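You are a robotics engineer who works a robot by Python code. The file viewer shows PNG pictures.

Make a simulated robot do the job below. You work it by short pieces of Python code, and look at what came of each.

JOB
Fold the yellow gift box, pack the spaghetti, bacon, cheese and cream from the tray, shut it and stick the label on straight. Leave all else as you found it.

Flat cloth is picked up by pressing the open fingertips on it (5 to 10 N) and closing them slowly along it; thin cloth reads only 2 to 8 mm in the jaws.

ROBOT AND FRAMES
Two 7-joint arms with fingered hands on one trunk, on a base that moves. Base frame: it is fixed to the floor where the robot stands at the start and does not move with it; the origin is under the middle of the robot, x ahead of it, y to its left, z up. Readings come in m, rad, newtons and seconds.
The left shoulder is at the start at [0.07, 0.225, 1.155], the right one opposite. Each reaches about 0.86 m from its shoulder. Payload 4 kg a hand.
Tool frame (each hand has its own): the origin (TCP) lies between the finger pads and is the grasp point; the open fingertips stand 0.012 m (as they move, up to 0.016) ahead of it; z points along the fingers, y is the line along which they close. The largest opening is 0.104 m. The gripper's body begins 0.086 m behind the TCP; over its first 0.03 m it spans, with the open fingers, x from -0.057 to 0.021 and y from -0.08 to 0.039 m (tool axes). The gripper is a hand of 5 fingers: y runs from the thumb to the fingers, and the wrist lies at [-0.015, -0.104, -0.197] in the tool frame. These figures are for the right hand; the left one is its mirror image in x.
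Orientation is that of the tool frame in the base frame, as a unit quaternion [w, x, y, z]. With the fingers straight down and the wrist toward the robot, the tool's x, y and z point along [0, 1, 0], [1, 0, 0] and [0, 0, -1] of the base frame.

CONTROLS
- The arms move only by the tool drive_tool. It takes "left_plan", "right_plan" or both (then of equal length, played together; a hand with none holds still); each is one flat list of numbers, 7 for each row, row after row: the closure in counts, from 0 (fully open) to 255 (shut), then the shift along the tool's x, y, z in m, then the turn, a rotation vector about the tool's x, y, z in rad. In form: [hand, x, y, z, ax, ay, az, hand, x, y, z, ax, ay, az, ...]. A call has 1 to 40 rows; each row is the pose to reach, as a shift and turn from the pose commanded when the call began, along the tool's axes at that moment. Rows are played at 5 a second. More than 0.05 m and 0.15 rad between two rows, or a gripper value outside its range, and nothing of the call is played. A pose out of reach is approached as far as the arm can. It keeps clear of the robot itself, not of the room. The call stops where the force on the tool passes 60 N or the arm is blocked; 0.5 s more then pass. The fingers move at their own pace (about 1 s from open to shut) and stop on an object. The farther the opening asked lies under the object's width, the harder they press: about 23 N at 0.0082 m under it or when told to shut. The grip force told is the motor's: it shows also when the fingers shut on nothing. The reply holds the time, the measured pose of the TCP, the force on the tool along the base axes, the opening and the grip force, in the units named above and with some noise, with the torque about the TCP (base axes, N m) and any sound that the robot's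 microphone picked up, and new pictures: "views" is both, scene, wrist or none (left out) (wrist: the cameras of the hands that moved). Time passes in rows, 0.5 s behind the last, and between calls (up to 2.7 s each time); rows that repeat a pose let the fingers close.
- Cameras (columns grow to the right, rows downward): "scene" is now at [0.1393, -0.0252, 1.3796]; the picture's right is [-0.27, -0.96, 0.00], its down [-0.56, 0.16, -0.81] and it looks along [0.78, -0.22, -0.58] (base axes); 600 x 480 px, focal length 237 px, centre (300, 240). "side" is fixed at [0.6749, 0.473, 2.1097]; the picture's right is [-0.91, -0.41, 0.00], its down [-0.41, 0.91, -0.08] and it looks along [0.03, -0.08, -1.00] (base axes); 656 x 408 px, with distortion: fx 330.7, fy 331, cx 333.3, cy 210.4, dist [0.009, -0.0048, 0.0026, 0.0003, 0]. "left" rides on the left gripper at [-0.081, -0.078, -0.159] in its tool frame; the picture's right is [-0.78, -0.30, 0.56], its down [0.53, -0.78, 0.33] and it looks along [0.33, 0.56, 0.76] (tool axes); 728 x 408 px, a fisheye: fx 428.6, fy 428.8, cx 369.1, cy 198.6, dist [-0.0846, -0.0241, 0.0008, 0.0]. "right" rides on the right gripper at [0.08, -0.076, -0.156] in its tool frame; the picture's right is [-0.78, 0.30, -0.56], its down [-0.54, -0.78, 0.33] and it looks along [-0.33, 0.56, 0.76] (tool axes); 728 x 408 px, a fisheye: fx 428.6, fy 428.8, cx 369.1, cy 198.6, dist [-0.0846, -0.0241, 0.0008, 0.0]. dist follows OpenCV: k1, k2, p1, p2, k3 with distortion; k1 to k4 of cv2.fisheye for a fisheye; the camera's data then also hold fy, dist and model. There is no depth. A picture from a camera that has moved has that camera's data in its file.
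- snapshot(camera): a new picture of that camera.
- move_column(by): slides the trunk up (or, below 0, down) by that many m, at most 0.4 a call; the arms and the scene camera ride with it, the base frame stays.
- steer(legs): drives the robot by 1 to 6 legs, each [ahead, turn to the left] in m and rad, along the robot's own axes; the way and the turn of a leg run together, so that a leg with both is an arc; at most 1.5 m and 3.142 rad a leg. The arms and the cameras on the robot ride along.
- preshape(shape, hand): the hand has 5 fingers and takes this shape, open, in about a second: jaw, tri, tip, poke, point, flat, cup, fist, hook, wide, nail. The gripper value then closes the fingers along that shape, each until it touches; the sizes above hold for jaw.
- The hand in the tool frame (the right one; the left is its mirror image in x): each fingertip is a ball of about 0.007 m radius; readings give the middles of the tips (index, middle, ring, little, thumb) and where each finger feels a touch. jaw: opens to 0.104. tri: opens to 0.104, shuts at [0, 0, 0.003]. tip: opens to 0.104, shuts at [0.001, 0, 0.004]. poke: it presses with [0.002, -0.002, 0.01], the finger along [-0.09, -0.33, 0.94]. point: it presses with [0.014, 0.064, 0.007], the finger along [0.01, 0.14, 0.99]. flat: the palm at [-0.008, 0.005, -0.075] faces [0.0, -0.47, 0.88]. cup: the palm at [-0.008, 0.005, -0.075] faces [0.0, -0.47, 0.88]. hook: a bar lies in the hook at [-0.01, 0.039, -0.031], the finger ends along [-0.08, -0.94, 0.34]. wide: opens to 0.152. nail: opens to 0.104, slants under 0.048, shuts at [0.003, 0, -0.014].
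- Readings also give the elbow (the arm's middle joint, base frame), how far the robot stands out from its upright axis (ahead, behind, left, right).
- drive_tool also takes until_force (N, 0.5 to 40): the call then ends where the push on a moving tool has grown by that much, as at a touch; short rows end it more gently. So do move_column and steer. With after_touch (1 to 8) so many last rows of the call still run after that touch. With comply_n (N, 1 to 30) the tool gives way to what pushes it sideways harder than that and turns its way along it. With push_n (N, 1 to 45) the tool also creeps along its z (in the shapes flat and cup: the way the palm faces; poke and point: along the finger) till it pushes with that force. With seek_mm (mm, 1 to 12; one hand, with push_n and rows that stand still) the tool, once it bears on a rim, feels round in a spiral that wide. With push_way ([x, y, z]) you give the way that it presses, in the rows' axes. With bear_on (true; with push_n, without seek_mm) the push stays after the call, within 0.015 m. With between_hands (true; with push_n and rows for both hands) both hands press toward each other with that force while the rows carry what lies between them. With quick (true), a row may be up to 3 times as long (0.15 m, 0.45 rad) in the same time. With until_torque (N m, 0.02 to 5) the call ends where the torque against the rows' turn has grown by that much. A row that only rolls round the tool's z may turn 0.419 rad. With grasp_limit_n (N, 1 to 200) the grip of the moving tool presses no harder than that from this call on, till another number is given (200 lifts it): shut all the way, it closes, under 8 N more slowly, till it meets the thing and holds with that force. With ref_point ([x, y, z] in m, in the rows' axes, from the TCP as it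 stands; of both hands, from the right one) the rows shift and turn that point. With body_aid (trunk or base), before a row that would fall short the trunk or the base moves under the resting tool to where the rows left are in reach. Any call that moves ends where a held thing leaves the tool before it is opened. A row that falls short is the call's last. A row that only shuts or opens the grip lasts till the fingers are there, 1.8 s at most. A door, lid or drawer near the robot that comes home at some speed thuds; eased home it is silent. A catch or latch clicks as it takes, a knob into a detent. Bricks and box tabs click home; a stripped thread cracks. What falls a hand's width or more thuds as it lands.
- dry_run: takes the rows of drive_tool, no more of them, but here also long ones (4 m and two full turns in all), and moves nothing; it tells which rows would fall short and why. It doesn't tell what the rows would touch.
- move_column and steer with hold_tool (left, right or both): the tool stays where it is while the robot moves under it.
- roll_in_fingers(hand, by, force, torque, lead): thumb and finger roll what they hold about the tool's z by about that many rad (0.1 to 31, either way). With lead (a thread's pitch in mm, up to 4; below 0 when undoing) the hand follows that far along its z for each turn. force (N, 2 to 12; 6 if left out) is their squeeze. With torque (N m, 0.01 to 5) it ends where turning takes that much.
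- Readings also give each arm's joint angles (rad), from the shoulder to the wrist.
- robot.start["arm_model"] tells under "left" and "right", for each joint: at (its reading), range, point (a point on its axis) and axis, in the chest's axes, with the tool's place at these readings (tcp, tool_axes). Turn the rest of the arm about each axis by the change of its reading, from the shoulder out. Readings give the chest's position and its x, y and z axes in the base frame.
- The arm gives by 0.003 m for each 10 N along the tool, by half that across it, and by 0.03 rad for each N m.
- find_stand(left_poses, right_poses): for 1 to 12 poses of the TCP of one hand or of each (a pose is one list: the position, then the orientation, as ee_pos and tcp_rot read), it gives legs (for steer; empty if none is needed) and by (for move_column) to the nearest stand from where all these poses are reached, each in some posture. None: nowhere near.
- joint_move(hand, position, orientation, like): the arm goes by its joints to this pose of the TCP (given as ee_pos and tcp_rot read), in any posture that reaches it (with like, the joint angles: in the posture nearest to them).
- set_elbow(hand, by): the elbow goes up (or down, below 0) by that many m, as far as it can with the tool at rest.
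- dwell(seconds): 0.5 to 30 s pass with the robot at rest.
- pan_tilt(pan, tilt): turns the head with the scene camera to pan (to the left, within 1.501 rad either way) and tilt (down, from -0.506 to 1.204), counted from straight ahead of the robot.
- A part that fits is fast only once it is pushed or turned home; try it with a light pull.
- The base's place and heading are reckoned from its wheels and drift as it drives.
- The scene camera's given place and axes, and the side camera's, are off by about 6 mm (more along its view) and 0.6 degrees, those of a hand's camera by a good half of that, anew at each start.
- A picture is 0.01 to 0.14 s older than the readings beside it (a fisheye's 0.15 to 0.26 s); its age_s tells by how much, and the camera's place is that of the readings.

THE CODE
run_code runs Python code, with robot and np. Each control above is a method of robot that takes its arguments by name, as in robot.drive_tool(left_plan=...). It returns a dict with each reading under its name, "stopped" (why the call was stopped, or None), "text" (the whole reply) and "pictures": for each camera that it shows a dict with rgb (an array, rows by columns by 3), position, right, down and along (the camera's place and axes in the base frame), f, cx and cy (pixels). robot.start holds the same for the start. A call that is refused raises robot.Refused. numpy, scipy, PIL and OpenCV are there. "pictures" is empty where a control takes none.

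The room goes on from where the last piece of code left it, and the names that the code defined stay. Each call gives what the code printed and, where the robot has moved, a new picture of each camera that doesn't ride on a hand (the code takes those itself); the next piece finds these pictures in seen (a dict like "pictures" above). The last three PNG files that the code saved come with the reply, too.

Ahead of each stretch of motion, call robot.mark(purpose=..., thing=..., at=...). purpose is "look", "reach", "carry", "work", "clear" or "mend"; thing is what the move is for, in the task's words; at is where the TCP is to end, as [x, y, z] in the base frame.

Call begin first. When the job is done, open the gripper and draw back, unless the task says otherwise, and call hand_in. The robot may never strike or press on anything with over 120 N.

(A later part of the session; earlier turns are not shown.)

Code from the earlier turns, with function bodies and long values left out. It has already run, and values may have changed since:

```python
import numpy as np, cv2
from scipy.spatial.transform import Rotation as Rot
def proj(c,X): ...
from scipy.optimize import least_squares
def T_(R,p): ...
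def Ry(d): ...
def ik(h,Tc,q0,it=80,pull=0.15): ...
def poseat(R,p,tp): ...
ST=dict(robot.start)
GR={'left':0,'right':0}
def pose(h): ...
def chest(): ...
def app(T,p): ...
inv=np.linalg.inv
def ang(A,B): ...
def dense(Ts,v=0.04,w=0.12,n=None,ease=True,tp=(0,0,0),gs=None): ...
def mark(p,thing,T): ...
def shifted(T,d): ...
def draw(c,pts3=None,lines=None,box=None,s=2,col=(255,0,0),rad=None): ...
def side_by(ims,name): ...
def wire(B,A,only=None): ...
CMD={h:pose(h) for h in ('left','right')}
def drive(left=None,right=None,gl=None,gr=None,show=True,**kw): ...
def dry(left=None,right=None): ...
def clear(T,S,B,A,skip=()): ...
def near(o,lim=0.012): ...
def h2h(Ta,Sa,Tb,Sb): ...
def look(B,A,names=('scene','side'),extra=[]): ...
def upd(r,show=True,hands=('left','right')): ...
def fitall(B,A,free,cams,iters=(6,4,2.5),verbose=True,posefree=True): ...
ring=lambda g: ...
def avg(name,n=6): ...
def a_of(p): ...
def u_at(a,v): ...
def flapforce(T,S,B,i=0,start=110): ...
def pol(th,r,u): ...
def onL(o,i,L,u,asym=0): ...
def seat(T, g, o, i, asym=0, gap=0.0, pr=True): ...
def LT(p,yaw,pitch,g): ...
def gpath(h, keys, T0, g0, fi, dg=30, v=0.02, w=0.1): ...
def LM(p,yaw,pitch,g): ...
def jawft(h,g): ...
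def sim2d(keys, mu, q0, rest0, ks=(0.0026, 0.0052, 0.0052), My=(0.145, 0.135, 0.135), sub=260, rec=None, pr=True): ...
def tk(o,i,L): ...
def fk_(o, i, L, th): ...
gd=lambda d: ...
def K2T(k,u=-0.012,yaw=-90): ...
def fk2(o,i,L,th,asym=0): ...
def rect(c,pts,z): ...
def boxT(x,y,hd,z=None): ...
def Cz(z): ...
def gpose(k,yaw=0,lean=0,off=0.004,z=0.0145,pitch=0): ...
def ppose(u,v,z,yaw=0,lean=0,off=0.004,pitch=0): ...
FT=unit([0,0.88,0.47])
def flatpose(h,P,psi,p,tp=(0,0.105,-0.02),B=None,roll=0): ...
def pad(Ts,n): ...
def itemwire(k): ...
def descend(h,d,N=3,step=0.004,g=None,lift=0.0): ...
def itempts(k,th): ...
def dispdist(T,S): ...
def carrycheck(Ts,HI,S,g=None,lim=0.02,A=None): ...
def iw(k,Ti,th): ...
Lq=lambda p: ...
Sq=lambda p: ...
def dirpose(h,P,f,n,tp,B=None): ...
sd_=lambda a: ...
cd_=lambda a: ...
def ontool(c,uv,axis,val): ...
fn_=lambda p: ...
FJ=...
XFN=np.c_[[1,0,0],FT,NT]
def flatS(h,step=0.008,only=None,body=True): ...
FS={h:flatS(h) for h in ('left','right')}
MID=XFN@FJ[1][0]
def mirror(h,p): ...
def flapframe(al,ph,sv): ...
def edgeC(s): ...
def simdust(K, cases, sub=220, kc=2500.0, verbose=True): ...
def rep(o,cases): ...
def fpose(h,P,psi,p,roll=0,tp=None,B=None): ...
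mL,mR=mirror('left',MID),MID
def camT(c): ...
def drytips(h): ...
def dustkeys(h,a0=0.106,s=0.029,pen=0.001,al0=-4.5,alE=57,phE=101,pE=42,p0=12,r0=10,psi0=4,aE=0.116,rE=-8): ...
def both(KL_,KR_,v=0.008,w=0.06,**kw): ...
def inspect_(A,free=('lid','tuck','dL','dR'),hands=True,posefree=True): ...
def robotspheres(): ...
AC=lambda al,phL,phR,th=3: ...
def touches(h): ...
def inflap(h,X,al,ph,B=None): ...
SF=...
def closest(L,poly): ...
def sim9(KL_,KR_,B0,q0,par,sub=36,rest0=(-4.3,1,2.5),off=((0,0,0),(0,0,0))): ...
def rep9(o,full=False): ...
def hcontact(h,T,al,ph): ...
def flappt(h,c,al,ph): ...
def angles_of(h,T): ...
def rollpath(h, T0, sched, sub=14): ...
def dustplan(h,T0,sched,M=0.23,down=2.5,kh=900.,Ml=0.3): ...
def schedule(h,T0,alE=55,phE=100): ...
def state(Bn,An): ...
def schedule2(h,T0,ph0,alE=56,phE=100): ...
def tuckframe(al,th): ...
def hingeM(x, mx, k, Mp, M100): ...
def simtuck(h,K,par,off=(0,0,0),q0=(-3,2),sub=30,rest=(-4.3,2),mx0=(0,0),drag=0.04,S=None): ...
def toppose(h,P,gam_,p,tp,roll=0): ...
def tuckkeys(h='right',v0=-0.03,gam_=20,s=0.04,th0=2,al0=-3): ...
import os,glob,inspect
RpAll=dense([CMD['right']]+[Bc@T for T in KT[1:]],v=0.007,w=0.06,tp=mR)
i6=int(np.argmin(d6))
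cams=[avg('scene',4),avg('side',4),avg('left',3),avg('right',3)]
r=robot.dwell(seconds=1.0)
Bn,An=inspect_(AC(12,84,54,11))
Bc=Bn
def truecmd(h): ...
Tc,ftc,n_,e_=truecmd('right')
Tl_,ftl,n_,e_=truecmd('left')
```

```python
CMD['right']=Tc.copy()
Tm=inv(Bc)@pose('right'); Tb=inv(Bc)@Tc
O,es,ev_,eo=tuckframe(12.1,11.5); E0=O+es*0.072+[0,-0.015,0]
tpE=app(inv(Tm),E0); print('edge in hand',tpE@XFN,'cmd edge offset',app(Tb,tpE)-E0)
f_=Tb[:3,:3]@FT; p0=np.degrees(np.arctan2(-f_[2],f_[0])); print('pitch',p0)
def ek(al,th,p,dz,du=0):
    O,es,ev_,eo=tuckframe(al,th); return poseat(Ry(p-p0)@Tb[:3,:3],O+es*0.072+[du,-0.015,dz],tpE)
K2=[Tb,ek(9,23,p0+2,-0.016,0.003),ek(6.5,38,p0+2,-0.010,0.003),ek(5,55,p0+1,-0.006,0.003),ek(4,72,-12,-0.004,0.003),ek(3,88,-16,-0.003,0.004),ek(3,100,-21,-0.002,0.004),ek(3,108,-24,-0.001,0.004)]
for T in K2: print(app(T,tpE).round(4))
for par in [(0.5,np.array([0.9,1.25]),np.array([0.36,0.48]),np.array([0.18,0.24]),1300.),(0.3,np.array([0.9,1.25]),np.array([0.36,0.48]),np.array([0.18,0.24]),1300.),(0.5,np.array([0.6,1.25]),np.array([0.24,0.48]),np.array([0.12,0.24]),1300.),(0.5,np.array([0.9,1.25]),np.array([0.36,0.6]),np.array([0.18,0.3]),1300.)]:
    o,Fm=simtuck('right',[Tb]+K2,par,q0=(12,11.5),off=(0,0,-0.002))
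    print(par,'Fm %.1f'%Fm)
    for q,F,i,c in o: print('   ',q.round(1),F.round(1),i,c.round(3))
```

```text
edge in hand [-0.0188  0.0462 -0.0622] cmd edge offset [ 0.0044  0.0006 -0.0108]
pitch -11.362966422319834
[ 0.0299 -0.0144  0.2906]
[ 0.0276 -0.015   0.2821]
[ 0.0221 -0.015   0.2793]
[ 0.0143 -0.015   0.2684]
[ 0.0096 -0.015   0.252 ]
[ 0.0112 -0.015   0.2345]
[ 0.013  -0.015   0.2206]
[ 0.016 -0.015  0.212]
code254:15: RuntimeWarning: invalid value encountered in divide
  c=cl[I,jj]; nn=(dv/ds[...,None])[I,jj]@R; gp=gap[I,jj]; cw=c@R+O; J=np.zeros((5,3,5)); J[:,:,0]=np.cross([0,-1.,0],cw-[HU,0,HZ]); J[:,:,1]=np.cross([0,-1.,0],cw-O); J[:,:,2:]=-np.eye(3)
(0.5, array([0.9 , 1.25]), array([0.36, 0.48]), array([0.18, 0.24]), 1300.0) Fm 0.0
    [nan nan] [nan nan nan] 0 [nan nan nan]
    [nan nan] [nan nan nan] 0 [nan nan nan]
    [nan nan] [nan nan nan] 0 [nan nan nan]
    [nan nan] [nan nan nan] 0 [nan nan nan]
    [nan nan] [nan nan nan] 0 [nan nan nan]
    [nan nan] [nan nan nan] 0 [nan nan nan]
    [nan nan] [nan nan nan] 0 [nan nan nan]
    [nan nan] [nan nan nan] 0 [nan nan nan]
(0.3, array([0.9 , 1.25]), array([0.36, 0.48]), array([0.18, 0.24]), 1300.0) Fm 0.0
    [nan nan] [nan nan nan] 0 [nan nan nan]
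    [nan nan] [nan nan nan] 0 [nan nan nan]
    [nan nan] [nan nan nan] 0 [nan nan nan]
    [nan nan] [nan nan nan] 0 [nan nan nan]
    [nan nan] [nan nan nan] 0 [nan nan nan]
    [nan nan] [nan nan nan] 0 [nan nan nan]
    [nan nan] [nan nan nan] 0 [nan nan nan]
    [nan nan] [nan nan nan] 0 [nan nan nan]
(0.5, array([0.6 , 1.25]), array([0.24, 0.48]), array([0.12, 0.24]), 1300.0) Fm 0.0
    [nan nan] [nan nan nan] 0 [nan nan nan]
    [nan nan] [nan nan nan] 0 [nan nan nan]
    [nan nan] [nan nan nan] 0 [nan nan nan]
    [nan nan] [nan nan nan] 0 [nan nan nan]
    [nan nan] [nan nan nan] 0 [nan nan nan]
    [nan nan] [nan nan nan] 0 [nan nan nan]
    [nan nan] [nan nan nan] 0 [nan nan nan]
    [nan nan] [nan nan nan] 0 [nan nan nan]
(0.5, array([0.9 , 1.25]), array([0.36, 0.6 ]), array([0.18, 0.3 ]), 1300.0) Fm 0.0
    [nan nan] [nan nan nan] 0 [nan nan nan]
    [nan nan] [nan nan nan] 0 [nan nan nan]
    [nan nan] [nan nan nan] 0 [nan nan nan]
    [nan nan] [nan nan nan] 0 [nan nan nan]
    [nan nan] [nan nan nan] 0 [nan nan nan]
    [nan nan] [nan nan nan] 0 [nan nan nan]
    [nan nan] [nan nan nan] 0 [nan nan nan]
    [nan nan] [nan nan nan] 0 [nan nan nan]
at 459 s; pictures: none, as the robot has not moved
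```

```python
src=inspect.getsource(simtuck).replace('def simtuck(h,K,par,','def simtuck2(h,K,par,dh0=(0,0,0),').replace('dh=np.zeros(3)','dh=np.array(dh0,float)')
exec(src)
for par in [(0.5,np.array([0.9,1.25]),np.array([0.36,0.48]),np.array([0.18,0.24]),1300.),(0.3,np.array([0.9,1.25]),np.array([0.36,0.48]),np.array([0.18,0.24]),1300.),(0.5,np.array([0.6,1.25]),np.array([0.24,0.48]),np.array([0.12,0.24]),1300.),(0.5,np.array([0.9,1.25]),np.array([0.36,0.6]),np.array([0.18,0.3]),1300.)]:
    o,Fm=simtuck2('right',[Tb]+K2,par,dh0=(-0.004,0,0.0125),q0=(12,11.5),off=(0,0,0.0))
    print(par,'Fm %.1f'%Fm)
    for q,F,i,c in o: print('   ',q.round(1),F.round(1),i,c.round(3))
```

```text
(0.5, array([0.9 , 1.25]), array([0.36, 0.48]), array([0.18, 0.24]), 1300.0) Fm 21.8
    [12.1  9. ] [  1.6   0.  -10.4] 3 [ 0.072 -0.049  0.002]
    [12.4 12.8] [  3.8  -0.6 -17.1] 3 [ 0.072 -0.049  0.002]
    [12.8 16.6] [  4.1  -0.6 -17.4] 3 [ 0.072 -0.049  0.002]
    [ 7.1 47.9] [ 2.9 -0.4 -9.3] 3 [ 0.072 -0.05   0.002]
    [ 4.9 68.3] [ 2.1 -0.3 -5.8] 3 [ 0.072 -0.05   0.002]
    [ 3.  86.4] [ 1.7 -0.3 -5.2] 3 [ 0.058 -0.048  0.002]
    [  2.6 100.6] [ 1.1 -0.3 -4.2] 3 [ 0.058 -0.048  0.002]
    [  2.4 109.4] [ 1.  -0.3 -3.8] 3 [ 0.057 -0.048  0.002]
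(0.3, array([0.9 , 1.25]), array([0.36, 0.48]), array([0.18, 0.24]), 1300.0) Fm 21.2
    [13.7  8.6] [ 1.1  0.  -8.3] 3 [ 0.072 -0.05   0.002]
    [14. 12.] [  3.5  -0.6 -15.2] 3 [ 0.072 -0.05   0.002]
    [14.6 14.9] [  3.8  -0.6 -15.5] 3 [ 0.072 -0.05   0.002]
    [21.8 15.9] [  5.4  -0.  -14.7] 3 [ 0.072 -0.053  0.002]
    [14.1 54.9] [ 3.1 -0.  -7.3] 3 [ 0.072 -0.053  0.002]
    [11.1 77. ] [ 2.1 -0.  -4.7] 3 [ 0.072 -0.053  0.002]
    [10.1 92.4] [ 2.1 -0.  -7.2] 3 [ 0.037 -0.048  0.002]
    [  9.8 104.7] [ 2.1 -0.  -8.7] 3 [ 0.037 -0.048  0.002]
(0.5, array([0.6 , 1.25]), array([0.24, 0.48]), array([0.12, 0.24]), 1300.0) Fm 23.3
    [13.6  7. ] [ 1.7  0.  -9.2] 3 [ 0.072 -0.05   0.002]
    [14. 10.] [  4.1  -0.7 -16.5] 3 [ 0.072 -0.05   0.002]
    [14.6 13.1] [  4.5  -0.7 -17. ] 3 [ 0.072 -0.05   0.002]
    [14.5 23.5] [  7.9  -0.7 -21.9] 3 [ 0.072 -0.05   0.002]
    [ 6.  66.8] [ 2.5 -0.3 -6.1] 3 [ 0.072 -0.05   0.002]
    [ 4.1 84.8] [ 2.  -0.3 -5.5] 3 [ 0.056 -0.048  0.002]
    [ 3.6 99.8] [ 1.4 -0.3 -4.4] 3 [ 0.055 -0.048  0.002]
    [  3.4 109.2] [ 1.2 -0.3 -4. ] 3 [ 0.055 -0.048  0.002]
(0.5, array([0.9 , 1.25]), array([0.36, 0.6 ]), array([0.18, 0.3 ]), 1300.0) Fm 23.2
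    [12.1  9. ] [  1.6   0.  -10.4] 3 [ 0.072 -0.049  0.002]
    [12.4 12.8] [  3.8  -0.6 -17.1] 3 [ 0.072 -0.049  0.002]
    [12.8 16.6] [  4.1  -0.6 -17.4] 3 [ 0.072 -0.049  0.002]
    [12.5 27.7] [  7.1  -0.6 -21.5] 3 [ 0.072 -0.05   0.002]
    [11.4 57. ] [ 3.8 -0.1 -9.1] 3 [ 0.072 -0.052  0.002]
    [ 8.3 79.1] [ 2.5 -0.1 -5.8] 3 [ 0.072 -0.052  0.002]
    [ 7.5 94.2] [ 2.1 -0.1 -7.4] 3 [ 0.045 -0.048  0.002]
    [  7.1 105.8] [ 1.8 -0.1 -7.3] 3 [ 0.044 -0.048  0.002]
at 459 s; pictures: none, as the robot has not moved
```

```python
src2=src.replace("Fm=max(Fm,np.linalg.norm(F.sum(0)))","Fm=max(Fm,np.linalg.norm(F.sum(0))); LOG.append(np.r_[q/D_,F.sum(0),np.cross(cw-[0.083,0,0],F).sum(0)[1]])")
exec(src2)
def eu(u,z,p): return poseat(Ry(p-p0)@Tb[:3,:3],[u,-0.015,z],tpE)
K2=[Tb,eu(0.044,0.2905,p0+1),eu(0.055,0.2865,p0+2),eu(0.056,0.2805,p0+2),eu(0.040,0.2735,p0+1),eu(0.021,0.257,-12),ek(2,88,-16,-0.003,0.004),ek(2.5,100,-21,-0.002,0.004),ek(2.5,108,-24,-0.001,0.004)]
PARS=[(0.5,np.array([0.9,1.25]),np.array([0.36,0.48]),np.array([0.18,0.24]),1500.),(0.3,np.array([0.9,1.25]),np.array([0.36,0.48]),np.array([0.18,0.24]),1500.),(0.5,np.array([0.6,1.25]),np.array([0.24,0.48]),np.array([0.12,0.24]),1500.),(0.5,np.array([0.9,1.25]),np.array([0.36,0.6]),np.array([0.18,0.3]),1500.),(0.5,np.array([0.9,1.0]),np.array([0.36,0.4]),np.array([0.18,0.2]),1500.)]
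for par in PARS:
    LOG=[]; o,Fm=simtuck2('right',[Tb]+K2,par,dh0=(-0.004,0,0.0115),q0=(12,11.5),off=(0,0,-0.0005),sub=50)
    L_=np.array(LOG); print(par,'Fm %.1f'%Fm,'tip max %.2f'%L_[:,5].max(), L_[L_[:,5].argmax()].round(2))
    for q,F,i,c in o: print('   ',q.round(1),F.round(1),i,c.round(3))
```

```text
(0.5, array([0.9 , 1.25]), array([0.36, 0.48]), array([0.18, 0.24]), 1500.0) Fm 24.4 tip max 0.36 [  2.15  24.84   3.77  -0.75 -23.87   0.36]
    [13.1  9.3] [  1.7   0.  -10.5] 3 [ 0.072 -0.05   0.002]
    [9.8 8.7] [  2.4  -0.7 -14.7] 3 [ 0.072 -0.05   0.002]
    [ 5.6 13.6] [  3.2  -0.7 -21.5] 3 [ 0.072 -0.05   0.002]
    [-4.3 46.9] [  2.1  -0.7 -11.2] 3 [ 0.072 -0.05   0.002]
    [-2.1 55.5] [ 1.6 -0.7 -8.2] 3 [ 0.072 -0.05   0.002]
    [ 1.  69.5] [ 1.5 -0.7 -5.7] 3 [ 0.072 -0.05   0.002]
    [ 1.9 87.4] [ 1.1 -0.7 -5.1] 3 [ 0.058 -0.048  0.002]
    [  2.2 101.3] [ 1.  -0.7 -4.2] 3 [ 0.057 -0.048  0.002]
    [  2.1 110.2] [ 0.9 -0.7 -3.8] 3 [ 0.057 -0.048  0.002]
(0.3, array([0.9 , 1.25]), array([0.36, 0.48]), array([0.18, 0.24]), 1500.0) Fm 23.9 tip max 0.37 [  4.42  23.67   4.36  -0.67 -23.51   0.37]
    [14.6  8.8] [ 1.3  0.  -8.6] 3 [ 0.072 -0.05   0.002]
    [11.6  8.3] [  2.2  -0.7 -12.5] 3 [ 0.072 -0.051  0.002]
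    [ 8.  11.7] [  3.3  -0.7 -19.5] 3 [ 0.072 -0.051  0.002]
    [ 4.4 23.7] [  4.4  -0.7 -23.5] 3 [ 0.072 -0.051  0.002]
    [ 6.3 44.3] [ 2.5 -0.  -9.9] 3 [ 0.072 -0.053  0.002]
    [ 8.8 59.8] [ 1.8 -0.  -6.5] 3 [ 0.072 -0.053  0.002]
    [ 9.2 79.1] [ 1.2 -0.  -4.5] 3 [ 0.072 -0.053  0.002]
    [ 8.9 95.3] [ 1.4 -0.  -6.8] 3 [ 0.039 -0.048  0.002]
    [  8.7 106.6] [ 1.7 -0.  -9. ] 2 [ 0.019 -0.021  0.002]
(0.5, array([0.6 , 1.25]), array([0.24, 0.48]), array([0.12, 0.24]), 1500.0) Fm 24.9 tip max 0.43 [  3.07  24.01   4.28  -0.75 -24.55   0.43]
    [14.4  7.2] [ 2.   0.  -9.8] 3 [ 0.072 -0.05   0.002]
    [11.1  6.4] [  2.8  -0.7 -14.2] 3 [ 0.072 -0.05   0.002]
    [ 7.3 10.1] [  3.5  -0.7 -21.4] 3 [ 0.072 -0.05   0.002]
    [-0.6 36.3] [  3.4  -0.7 -18.5] 3 [ 0.072 -0.05   0.002]
    [-1.2 54.4] [ 1.8 -0.7 -8.4] 3 [ 0.072 -0.05   0.002]
    [ 2.  68.3] [ 1.7 -0.7 -5.9] 3 [ 0.072 -0.05   0.002]
    [ 2.8 86.1] [ 1.4 -0.7 -5.4] 3 [ 0.056 -0.048  0.002]
    [  3.  100.8] [ 1.2 -0.7 -4.4] 3 [ 0.055 -0.048  0.002]
    [  2.9 110. ] [ 1.2 -0.7 -4.1] 3 [ 0.055 -0.048  0.002]
(0.5, array([0.9 , 1.25]), array([0.36, 0.6 ]), array([0.18, 0.3 ]), 1500.0) Fm 24.8 tip max 0.40 [  1.41  30.78   4.14  -0.75 -23.45   0.4 ]
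    [13.1  9.3] [  1.7   0.  -10.5] 3 [ 0.072 -0.05   0.002]
    [9.8 8.7] [  2.4  -0.7 -14.7] 3 [ 0.072 -0.05   0.002]
    [ 5.6 13.6] [  3.2  -0.7 -21.5] 3 [ 0.072 -0.05   0.002]
    [ 1.5 26.9] [  3.9  -0.7 -24.5] 3 [ 0.072 -0.05   0.002]
    [-0.8 51.2] [  2.5  -0.7 -11.7] 3 [ 0.072 -0.05   0.002]
    [ 1.7 67.3] [ 2.2 -0.7 -7.7] 3 [ 0.072 -0.05   0.002]
    [ 2.4 85.5] [ 1.8 -0.7 -6.7] 3 [ 0.058 -0.048  0.002]
    [  2.5 100.1] [ 1.4 -0.7 -5.4] 3 [ 0.057 -0.048  0.002]
    [  2.3 109.3] [ 1.3 -0.7 -4.8] 3 [ 0.056 -0.048  0.002]
(0.5, array([0.9, 1. ]), array([0.36, 0.4 ]), array([0.18, 0.2 ]), 1500.0) Fm 19.6 tip max 0.28 [  1.82  25.91   2.98  -0.75 -19.04   0.28]
    [12.4 11.8] [  1.7   0.  -10.1] 3 [ 0.072 -0.05   0.002]
    [ 8.8 11.9] [  2.4  -0.7 -14.2] 3 [ 0.072 -0.05   0.002]
    [ 3.1 21.6] [  2.9  -0.7 -18.9] 3 [ 0.072 -0.05   0.002]
    [-5.  49.8] [ 1.7 -0.7 -8.8] 3 [ 0.072 -0.05   0.002]
    [-2.4 57.1] [ 1.3 -0.7 -6.6] 3 [ 0.072 -0.05   0.002]
    [ 0.9 70.4] [ 1.1 -0.7 -4.7] 3 [ 0.072 -0.05   0.002]
    [ 1.9 88. ] [ 0.8 -0.7 -4.2] 3 [ 0.058 -0.048  0.002]
    [  2.3 101.9] [ 0.7 -0.7 -3.6] 3 [ 0.057 -0.048  0.002]
    [  2.2 110.7] [ 0.7 -0.7 -3.3] 3 [ 0.056 -0.048  0.002]
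at 459 s; pictures: none, as the robot has not moved
```

```python
TL0=inv(Bc)@CMD['left']; print('left now mid tip',app(TL0,mL).round(4),np.round(angles_of('left',TL0),1))
def tipsB(h,T): return app(T,SF[h][:,0,:3]) 
print(SF['left'].shape, FS['left'].shape)
print(tipsB('left',TL0).round(3))
for psi,p in [(40,5),(50,5),(60,5),(50,10),(60,12)]:
    T=toppose('left',[-0.038,0.092,0.094],psi,p,MID)
    q,e,m=ik('left',inv(chest())@Bc@T,np.array(ST['left_joint angles']),60,0.05)
    print(psi,p,np.round(angles_of('left',T),0),'q',q.round(2),'e %.4f m %.2f'%(e,m),near(clear(Bc@T,FS['left'],Bc,AC(12,52,54,12)),0.03),'disp',dispdist(Bc@T,FS['left']) if 'dispdist' in globals() else None)
    print('   h2h',min(h2h(Bc@T,FS['left'],Bc@K,FS['right']) for K in K2).round(3))
```

```text
left now mid tip [0.0394 0.1276 0.1655] [20.2 15.8 -6.1]
(5, 50, 4) (70, 4)
[[ 0.036  0.134  0.189]
 [ 0.039  0.128  0.166]
 [ 0.024  0.128  0.146]
 [-0.006  0.135  0.132]
 [ 0.004  0.152  0.227]]
40 5 [40.  5. 90.] q [-0.1   0.78 -0.77  1.91  0.09 -0.22  0.48] e 0.0000 m 0.61 iL:5(21) eFL:8(21) oL:8(21) F:18(3) disp 0.20935363023098721
   h2h 0.095
50 5 [50.  5. 90.] q [ 0.23  0.94 -1.12  1.82  0.14 -0.03  0.6 ] e 0.0000 m 0.70 iL:5(21) oL:9(21) eFL:10(21) F:19(3) disp 0.17137055784379976
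   h2h 0.099
60 5 [60.  5. 90.] q [ 0.55  0.98 -1.44  1.69 -0.02  0.19  0.86] e 0.0000 m 0.82 iL:6(21) oL:10(22) eFL:12(22) F:18(39) disp 0.130192939034726
   h2h 0.102
50 10 [50. 10. 90.] q [ 0.37  0.99 -1.27  1.85  0.14 -0.07  0.75] e 0.0000 m 0.66 iL:4(21) oL:9(21) eFL:9(21) F:22(2) disp 0.17179372939817153
   h2h 0.098
60 12 [60. 12. 90.] q [ 0.71  1.   -1.62  1.72 -0.09  0.18  1.1 ] e 0.0000 m 0.79 iL:4(21) oL:9(22) eFL:10(21) F:23(0) disp 0.13058684673937698
   h2h 0.1
at 459 s; pictures: none, as the robot has not moved
```

```python
KH=[TL0,fpose('left',[0.016,0.156,0.158],25,14,10),fpose('left',[-0.028,0.140,0.130],40,10,62),toppose('left',[-0.044,0.094,0.104],50,8,MID)]
Lp=dense([Bc@T for T in KH],v=0.018,w=0.13,tp=mL); print(len(Lp))
for T in Lp:
    print(app(inv(Bc)@T,mL).round(3),'|',near(clear(T,FS['left'],Bc,AC(12,83,54,12)),0.015),'|',near(clear(T,FS['left'],Bc,AC(12,50,54,12)),0.015),'| h2h %.3f'%h2h(T,FS['left'],CMD['right'],FS['right']))
r=dry(left=Lp+[shifted(Lp[-1],[0,0,-0.015])])
```

```text
17
[0.036 0.133 0.165] | dL:5(21) | dL:-9(3) | h2h 0.118
[0.029 0.143 0.163] |  | dL:-8(11) | h2h 0.126
[0.022 0.153 0.16 ] |  | dL:-8(10) | h2h 0.134
[0.015 0.156 0.158] |  | dL:-6(10) | h2h 0.137
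[0.009 0.156 0.155] |  | dL:0(10) | h2h 0.138
[0.003 0.155 0.152] |  | dL:7(10) | h2h 0.140
[-0.003  0.153  0.149] |  | dL:14(10) | h2h 0.143
[-0.009  0.151  0.145] |  |  | h2h 0.147
[-0.015  0.149  0.141] |  |  | h2h 0.151
[-0.02   0.146  0.137] |  |  | h2h 0.154
[-0.025  0.142  0.133] |  |  | h2h 0.158
[-0.029  0.139  0.129] |  |  | h2h 0.163
[-0.033  0.131  0.123] |  |  | h2h 0.167
[-0.037  0.121  0.117] |  |  | h2h 0.168
[-0.041  0.108  0.111] |  |  | h2h 0.168
[-0.043  0.098  0.106] | iL:15(21) | iL:15(21) | h2h 0.170
[-0.044  0.094  0.104] | iL:13(21) | iL:13(21) | h2h 0.170
dry: every row is in reach
left fingertips at the last pose, as now bent (base frame): [[0.596, 0.066, 0.97], [0.621, 0.072, 0.968], [0.63, 0.093, 0.967], [0.631, 0.127, 0.967], [0.545, 0.083, 0.979]]
at 459 s; pictures: scene, side
```

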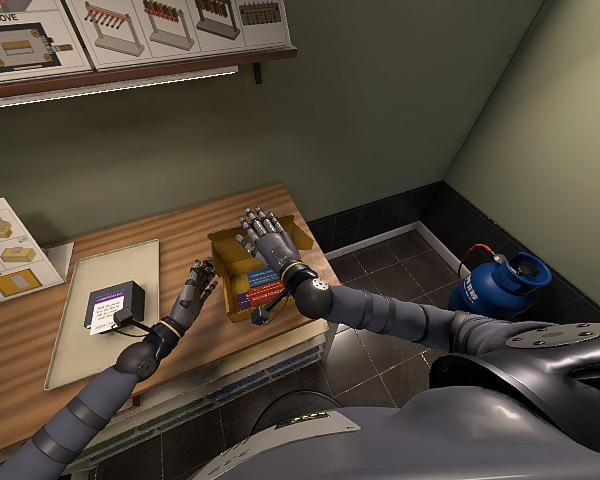

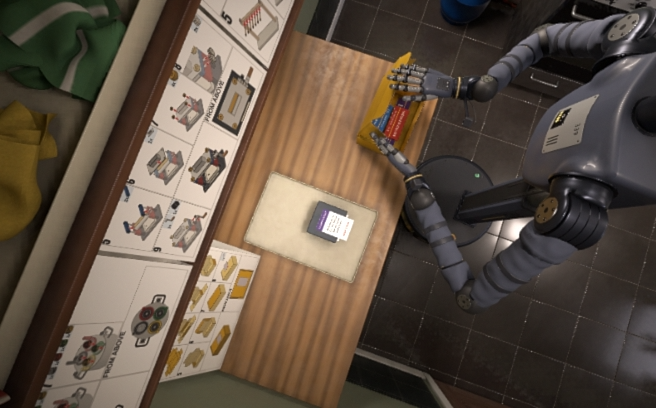

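```python
mark('reach','gift box (hold it down while the tuck flap is creased)',shifted(Lp[-1],[0,0,-0.014]))
r=drive(left=Lp)
r=descend('left',0.024,N=4,step=0.004)
print(app(inv(Bc)@pose('left'),mL).round(4))
for i,t in touches('left'): print(i,app(inv(Bc)@pose('left'),t).round(4))
print(ST['right_ft_force'])
```

```text
t 463.3 stopped: None
  left [0.5501 0.1304 0.9258] F [-0.1, -0.4, 1.0] M [0.06, -0.02, 0.01] gap 0.0001 gf 0.0 q [ 0.32  1.01 -1.21  1.89  0.08 -0.07  0.77]
  > right_touch: [[0.0107, 0.0818, -0.0314], -, -, [-0.054, 0.0658, -0.0409], -]
  > left joints allow a turn about the tool's z of: [4.538, -2.094]
  > stops so far: 1
  err left [0.0032 0.0028 0.0001] 0.003
t 465.1 stopped: stopped in row 6 (left hand): the force on the tool changed by as much as was asked; the commanded pose now lies on the row's line, as far along as the tool got
  left [0.5485 0.1295 0.9113] F [-0.5, -0.4, 2.0] M [-0.03, -0.09, -0.05] gap 0.0001 gf 0.0 q [ 0.27  0.98 -1.18  1.84  0.06 -0.04  0.74]
  > left_touch: [-, -, [0.0328, 0.0921, -0.0213], -, -]
  > right_touch: [[0.0126, 0.0813, -0.0294], -, -, [-0.0536, 0.0651, -0.039], -]
  > left joints allow a turn about the tool's z of: [4.538, -1.92]
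  > stops so far: 1
  > stopped in row 6 (left hand): the force on the tool changed by as much as was asked; the commanded pose now lies on the row's line, as far along as the tool got
[-0.043   0.0958  0.0901]
2 [-0.0346  0.1205  0.0832]
[0.3, -0.2, 4.3]
at 465 s; pictures: scene, side
```

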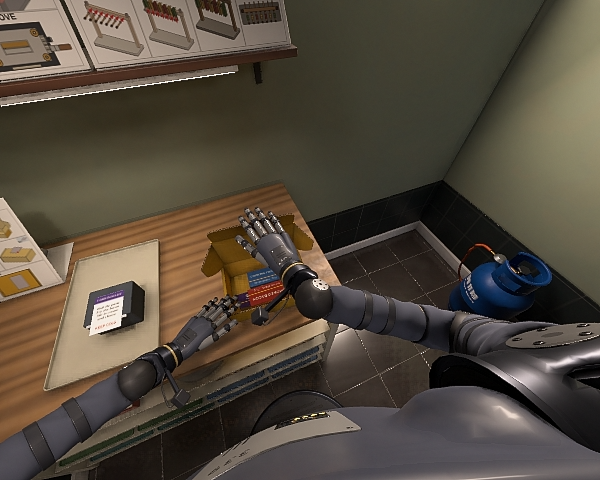

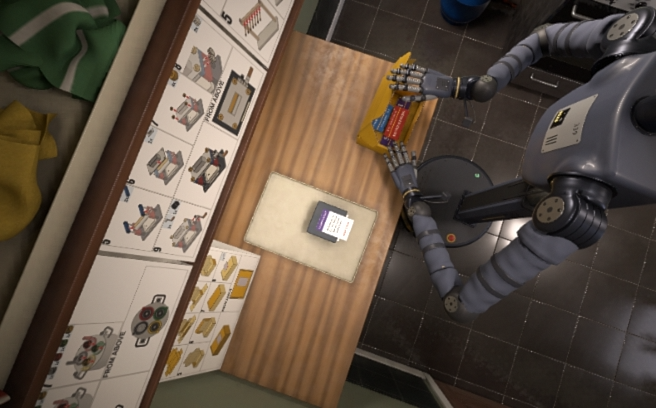

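```python
Bn,An=inspect_(AC(12,55,54,8)); Bc=Bn
Tc2,ftc,n_,e_=truecmd('right'); print('true cmd vs CMD',Tc2[:3,3]-CMD['right'][:3,3],ang(Tc2,CMD['right']),'vs meas',Tc2[:3,3]-pose('right')[:3,3]); print((ftc@XFN).round(4))
Tl_,ftl,n_,e_=truecmd('left'); print('left vs CMD',Tl_[:3,3]-CMD['left'][:3,3],ang(Tl_,CMD['left']))
for i,t in touches('right'): print(i,app(inv(Bc)@pose('right'),t).round(4), t@XFN)
print(ST['right_ft_force'],ST['right_torque'],chest()[:3,3])
```

```text
fit [ 0.6619 -0.0239  0.6168] {'lid': (17.8, 0.2), 'tuck': (5.8, 1.0), 'dL': (55.2, 0.4), 'dR': (34.2, 1.0)} n [22, 214, 77, 44] med 0.81
alpha 13.1
true cmd vs CMD [-0.0001  0.0003  0.0056] 0.01799651009745206 vs meas [ 0.0014  0.0014 -0.0021]
[[ 0.0118  0.0723 -0.0659]
 [-0.0112  0.0838 -0.0675]
 [-0.0331  0.074  -0.0667]
 [-0.0551  0.0493 -0.0661]
 [ 0.041   0.0271 -0.0678]]
left vs CMD [-0.0005  0.0003 -0.0021] 0.012172183070076333
0 [0.0287 0.018  0.3023] [ 0.0126  0.0579 -0.0642]
3 [ 0.0289 -0.0509  0.3025] [-0.0536  0.039  -0.0651]
[0.3, -0.2, 4.3] [-0.07, -0.12, -0.01] [ 0.1618 -0.0004  1.3996]
at 465 s; pictures: scene, side, a.png
```

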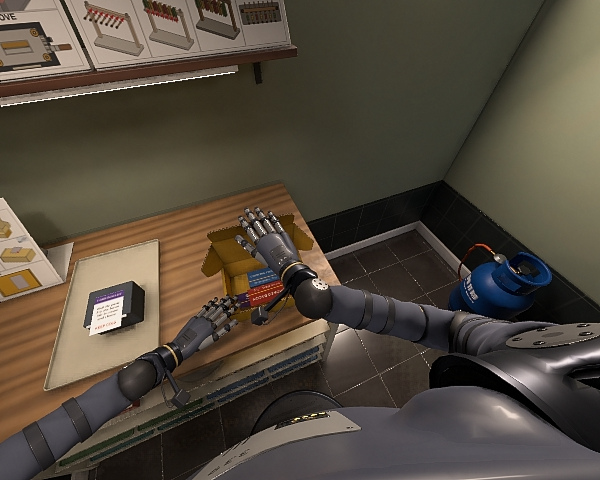

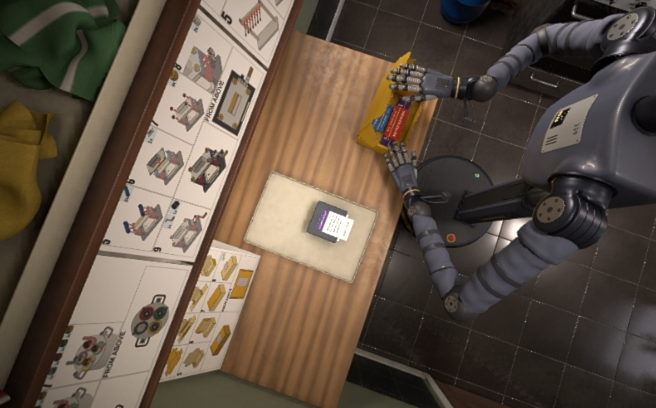

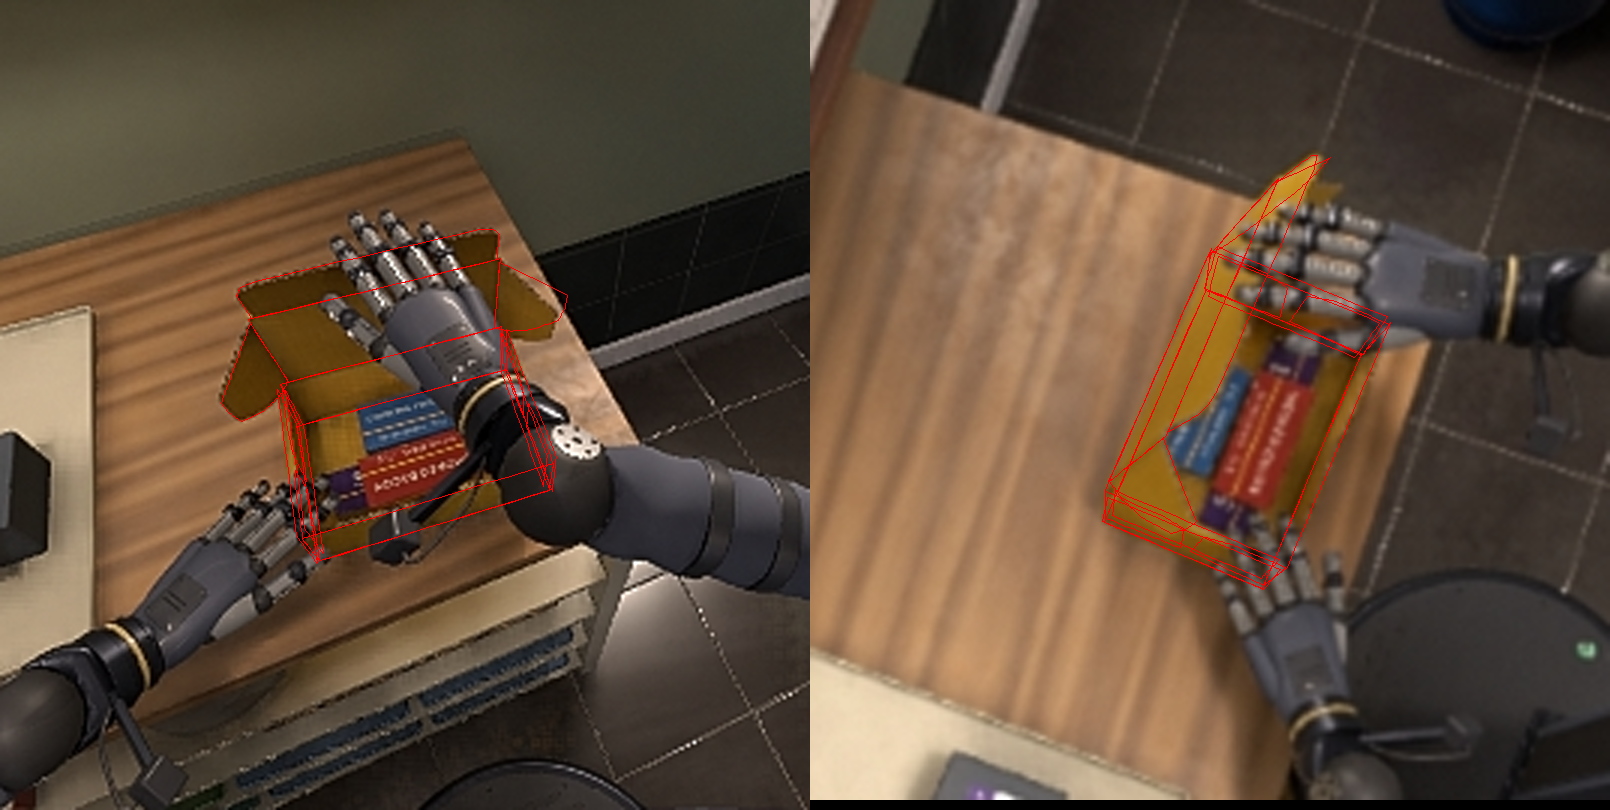

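```python
CMD['right']=Tc2.copy(); CMD['left']=Tl_.copy()
Tb2=inv(Bc)@Tc2; print(app(Tb2,tpE).round(4))
K3=[Tb2,eu(0.040,0.291,p0+1),eu(0.048,0.2855,p0+2),eu(0.048,0.279,p0+2),eu(0.036,0.271,p0+1),eu(0.020,0.256,-12),ek(2,88,-16,-0.003,0.004),ek(2.5,100,-21,-0.002,0.004),ek(2.5,108,-24,-0.001,0.004)]
for par in PARS[:3]:
    LOG=[]; o,Fm=simtuck2('right',[Tb2]+K3,par,dh0=(-0.001,0,0.004),q0=(13,7),off=(0,0,-0.0005),sub=40)
    L_=np.array(LOG); print('Fm %.1f'%Fm,'tip max %.2f'%L_[:,5].max(),[tuple(q.round(0)) for q,F,i,c in o])
Rp=dense([Bc@T for T in K3[:5]],v=0.005,w=0.05,tp=tpE); n=len(Rp)
Lp=pad([shifted(CMD['left'],[0,0,-0.0015]),shifted(CMD['left'],[0,0,-0.003])],n)
mark('work','tuck flap of the gift box',Bc@K3[-1])
r=drive(left=Lp,right=Rp,until_force=34)
for i,t in touches('right'): print(i,app(inv(Bc)@pose('right'),t).round(4), t@XFN)
```

```text
[ 0.029  -0.0141  0.2969]
Fm 24.2 tip max 0.37 [(np.float64(13.0), np.float64(7.0)), (np.float64(10.0), np.float64(8.0)), (np.float64(6.0), np.float64(15.0)), (np.float64(-2.0), np.float64(48.0)), (np.float64(-2.0), np.float64(58.0)), (np.float64(1.0), np.float64(70.0)), (np.float64(2.0), np.float64(87.0)), (np.float64(2.0), np.float64(101.0)), (np.float64(2.0), np.float64(110.0))]
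Fm 24.2 tip max 0.37 [(np.float64(13.0), np.float64(7.0)), (np.float64(10.0), np.float64(8.0)), (np.float64(7.0), np.float64(15.0)), (np.float64(6.0), np.float64(36.0)), (np.float64(7.0), np.float64(46.0)), (np.float64(9.0), np.float64(60.0)), (np.float64(9.0), np.float64(79.0)), (np.float64(9.0), np.float64(95.0)), (np.float64(9.0), np.float64(106.0))]
Fm 24.9 tip max 0.45 [(np.float64(13.0), np.float64(5.0)), (np.float64(11.0), np.float64(6.0)), (np.float64(8.0), np.float64(12.0)), (np.float64(-3.0), np.float64(49.0)), (np.float64(-2.0), np.float64(58.0)), (np.float64(1.0), np.float64(71.0)), (np.float64(1.0), np.float64(88.0)), (np.float64(2.0), np.float64(102.0)), (np.float64(2.0), np.float64(110.0))]
t 467.9 stopped: None
  left [0.5474 0.1282 0.9064] F [-1.1, 0.0, -0.6] M [0.01, -0.03, 0.02] gap 0.0001 gf 0.1 q [ 0.28  0.97 -1.19  1.83  0.06 -0.04  0.75]
  right [ 0.6579 -0.0312  1.0849] F [-1.4, 0.0, 4.3] M [0.02, -0.22, 0.02] gap 0.0 gf 0.0 q [ 0.26  0.51 -0.97  2.13 -0.54 -0.96  1.02]
  > right_touch: [[0.0108, 0.0772, -0.0266], -, -, [-0.0532, 0.0608, -0.0371], -]
  > left joints allow a turn about the tool's z of: [4.538, -1.92]
  > right joints allow a turn about the tool's z of: [1.222, -1.745]
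  > stops so far: 1
  err left [-0.0006 -0.0016  0.0002] 0.004
  err right [-0.0022  0.0019  0.0033] 0.01
0 [0.0341 0.0179 0.2729] [ 0.0108  0.0556 -0.0598]
3 [ 0.0332 -0.049   0.2735] [-0.0532  0.0362 -0.0614]
at 468 s; pictures: scene, side
```

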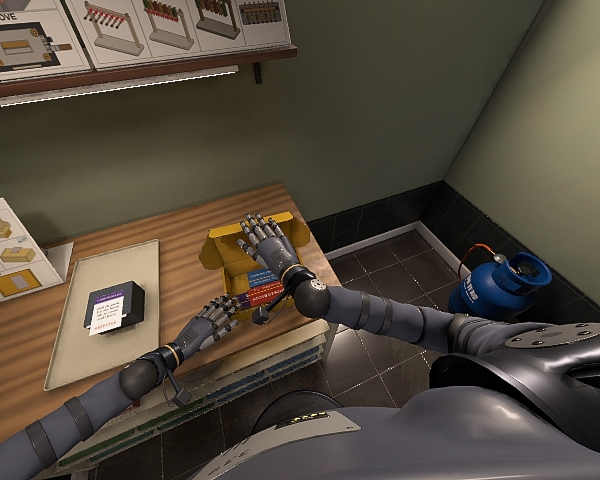

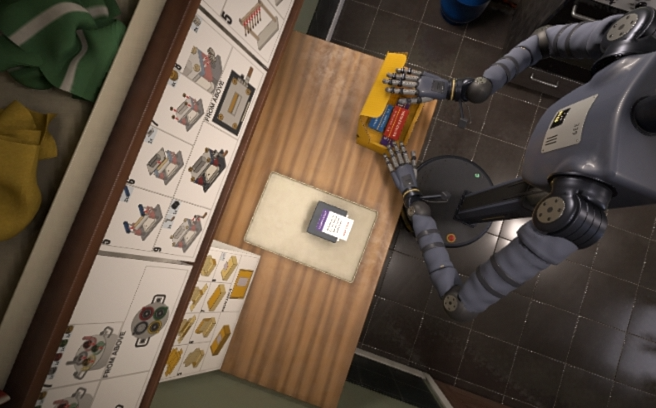

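```python
Bn,An=inspect_(AC(-2,55,55,62)); 
print(app(inv(Bn)@pose('left'),mL).round(4), near(clear(pose('left'),FS['left'],Bn,An),0.02))
print(ST['left_touch'],chest()[:3,3])
```

```text
fit [ 0.6634 -0.0248  0.4949] {'lid': (2.7, 0.1), 'tuck': (64.0, 0.3), 'dL': (52.8, 0.4), 'dR': (58.0, 0.9)} n [98, 223, 80, 62] med 0.78
alpha -2.0
[-0.0442  0.0956  0.0844] iL:-6(21) eFL:-2(21) oL:0(22) F:9(2)
Traceback (most recent call last):
  File "code274", line 3, in <module>
    print(ST['left_touch'],chest()[:3,3])
          ~~^^^^^^^^^^^^^^
KeyError: 'left_touch'
at 468 s; pictures: a.png
```

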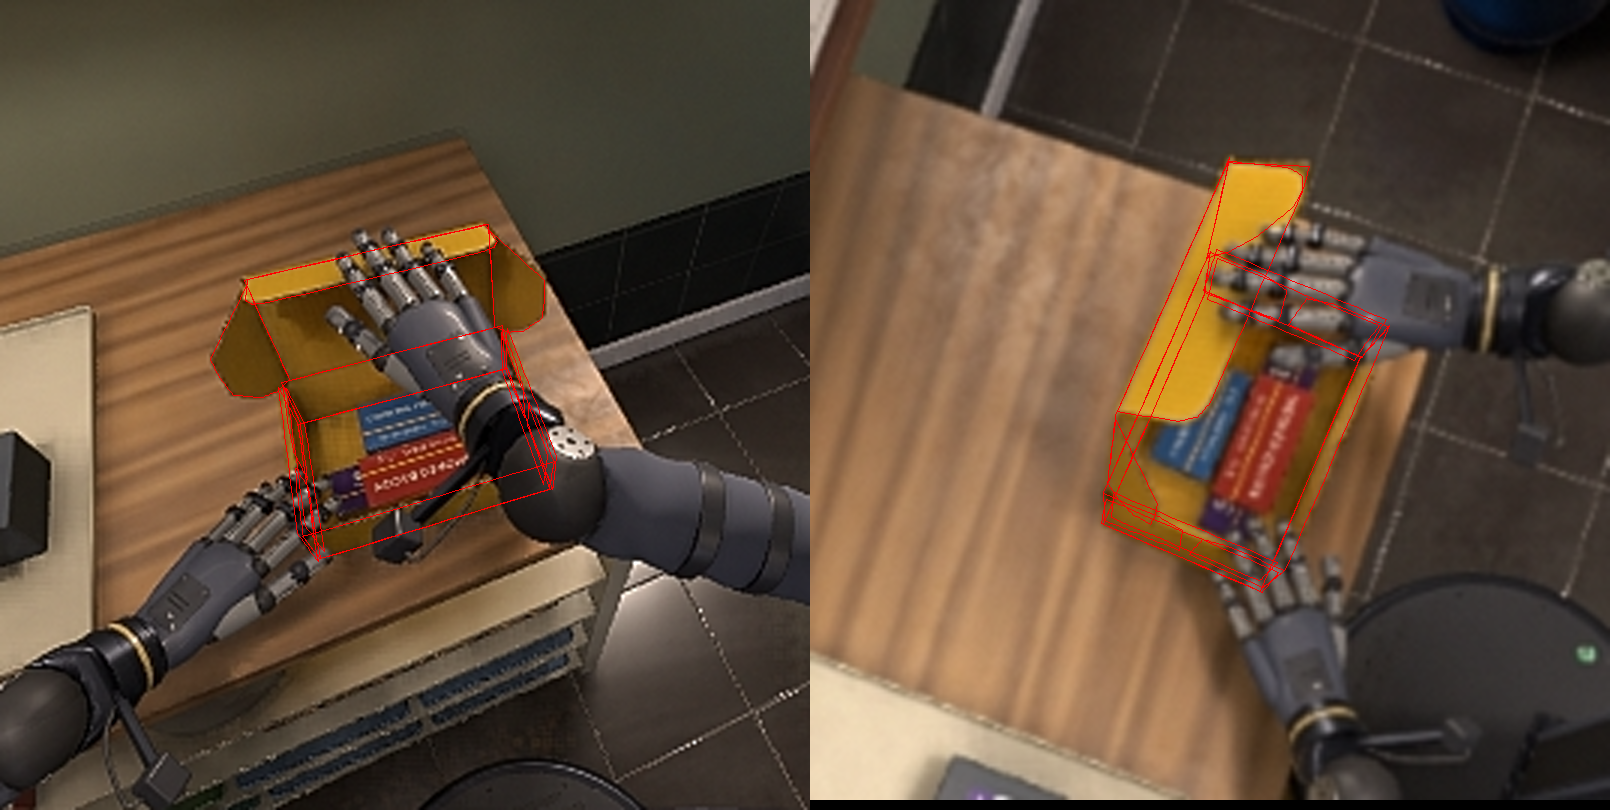

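```python
Bc=Bn
cl_=avg('left',4); cs_=avg('scene',5)
draw(cl_,s=2).save('l.png')
u,v=proj(cs_,app(Bc,[-0.04,0.11,0.07])); bx=(int(u-50),int(v-50),int(u+50),int(v+50))
side_by([draw(cs_,box=bx,s=8),draw(cs_,lines=wire(Bc,An),box=bx,s=8)],'a.png')
Tl_,ftl,n_,e_=truecmd('left'); print(app(inv(Bc)@Tl_,ftl).round(4)); print((mirror('left',ftl[2])@XFN).round(4))
print(app(inv(Bc)@pose('left'),ftl).round(4))
print(ST['text'][:200] if 'text' in ST else '')
```

```text
[[-0.0672  0.0913  0.0858]
 [-0.0428  0.0977  0.0834]
 [-0.0299  0.1178  0.0901]
 [-0.0309  0.1519  0.082 ]
 [-0.1175  0.1087  0.0942]]
[-0.0331  0.0762 -0.0758]
[[-0.0677  0.09    0.086 ]
 [-0.0433  0.0965  0.0837]
 [-0.0305  0.1166  0.0904]
 [-0.0316  0.1507  0.0823]
 [-0.1181  0.1072  0.0944]]
time: 467.9
left_ee_pos: [0.5474, 0.1282, 0.9064]
left_tcp_rot: [0.202, 0.914, 0.351, 0.021]
left_ft_force: [-1.1, 0.0, -0.6]
left_torque: [0.01, -0.03, 0.02]
left_finger_gap: 0.0001
left_grasp_force:
at 468 s; pictures: scene, side, l.png, a.png
```

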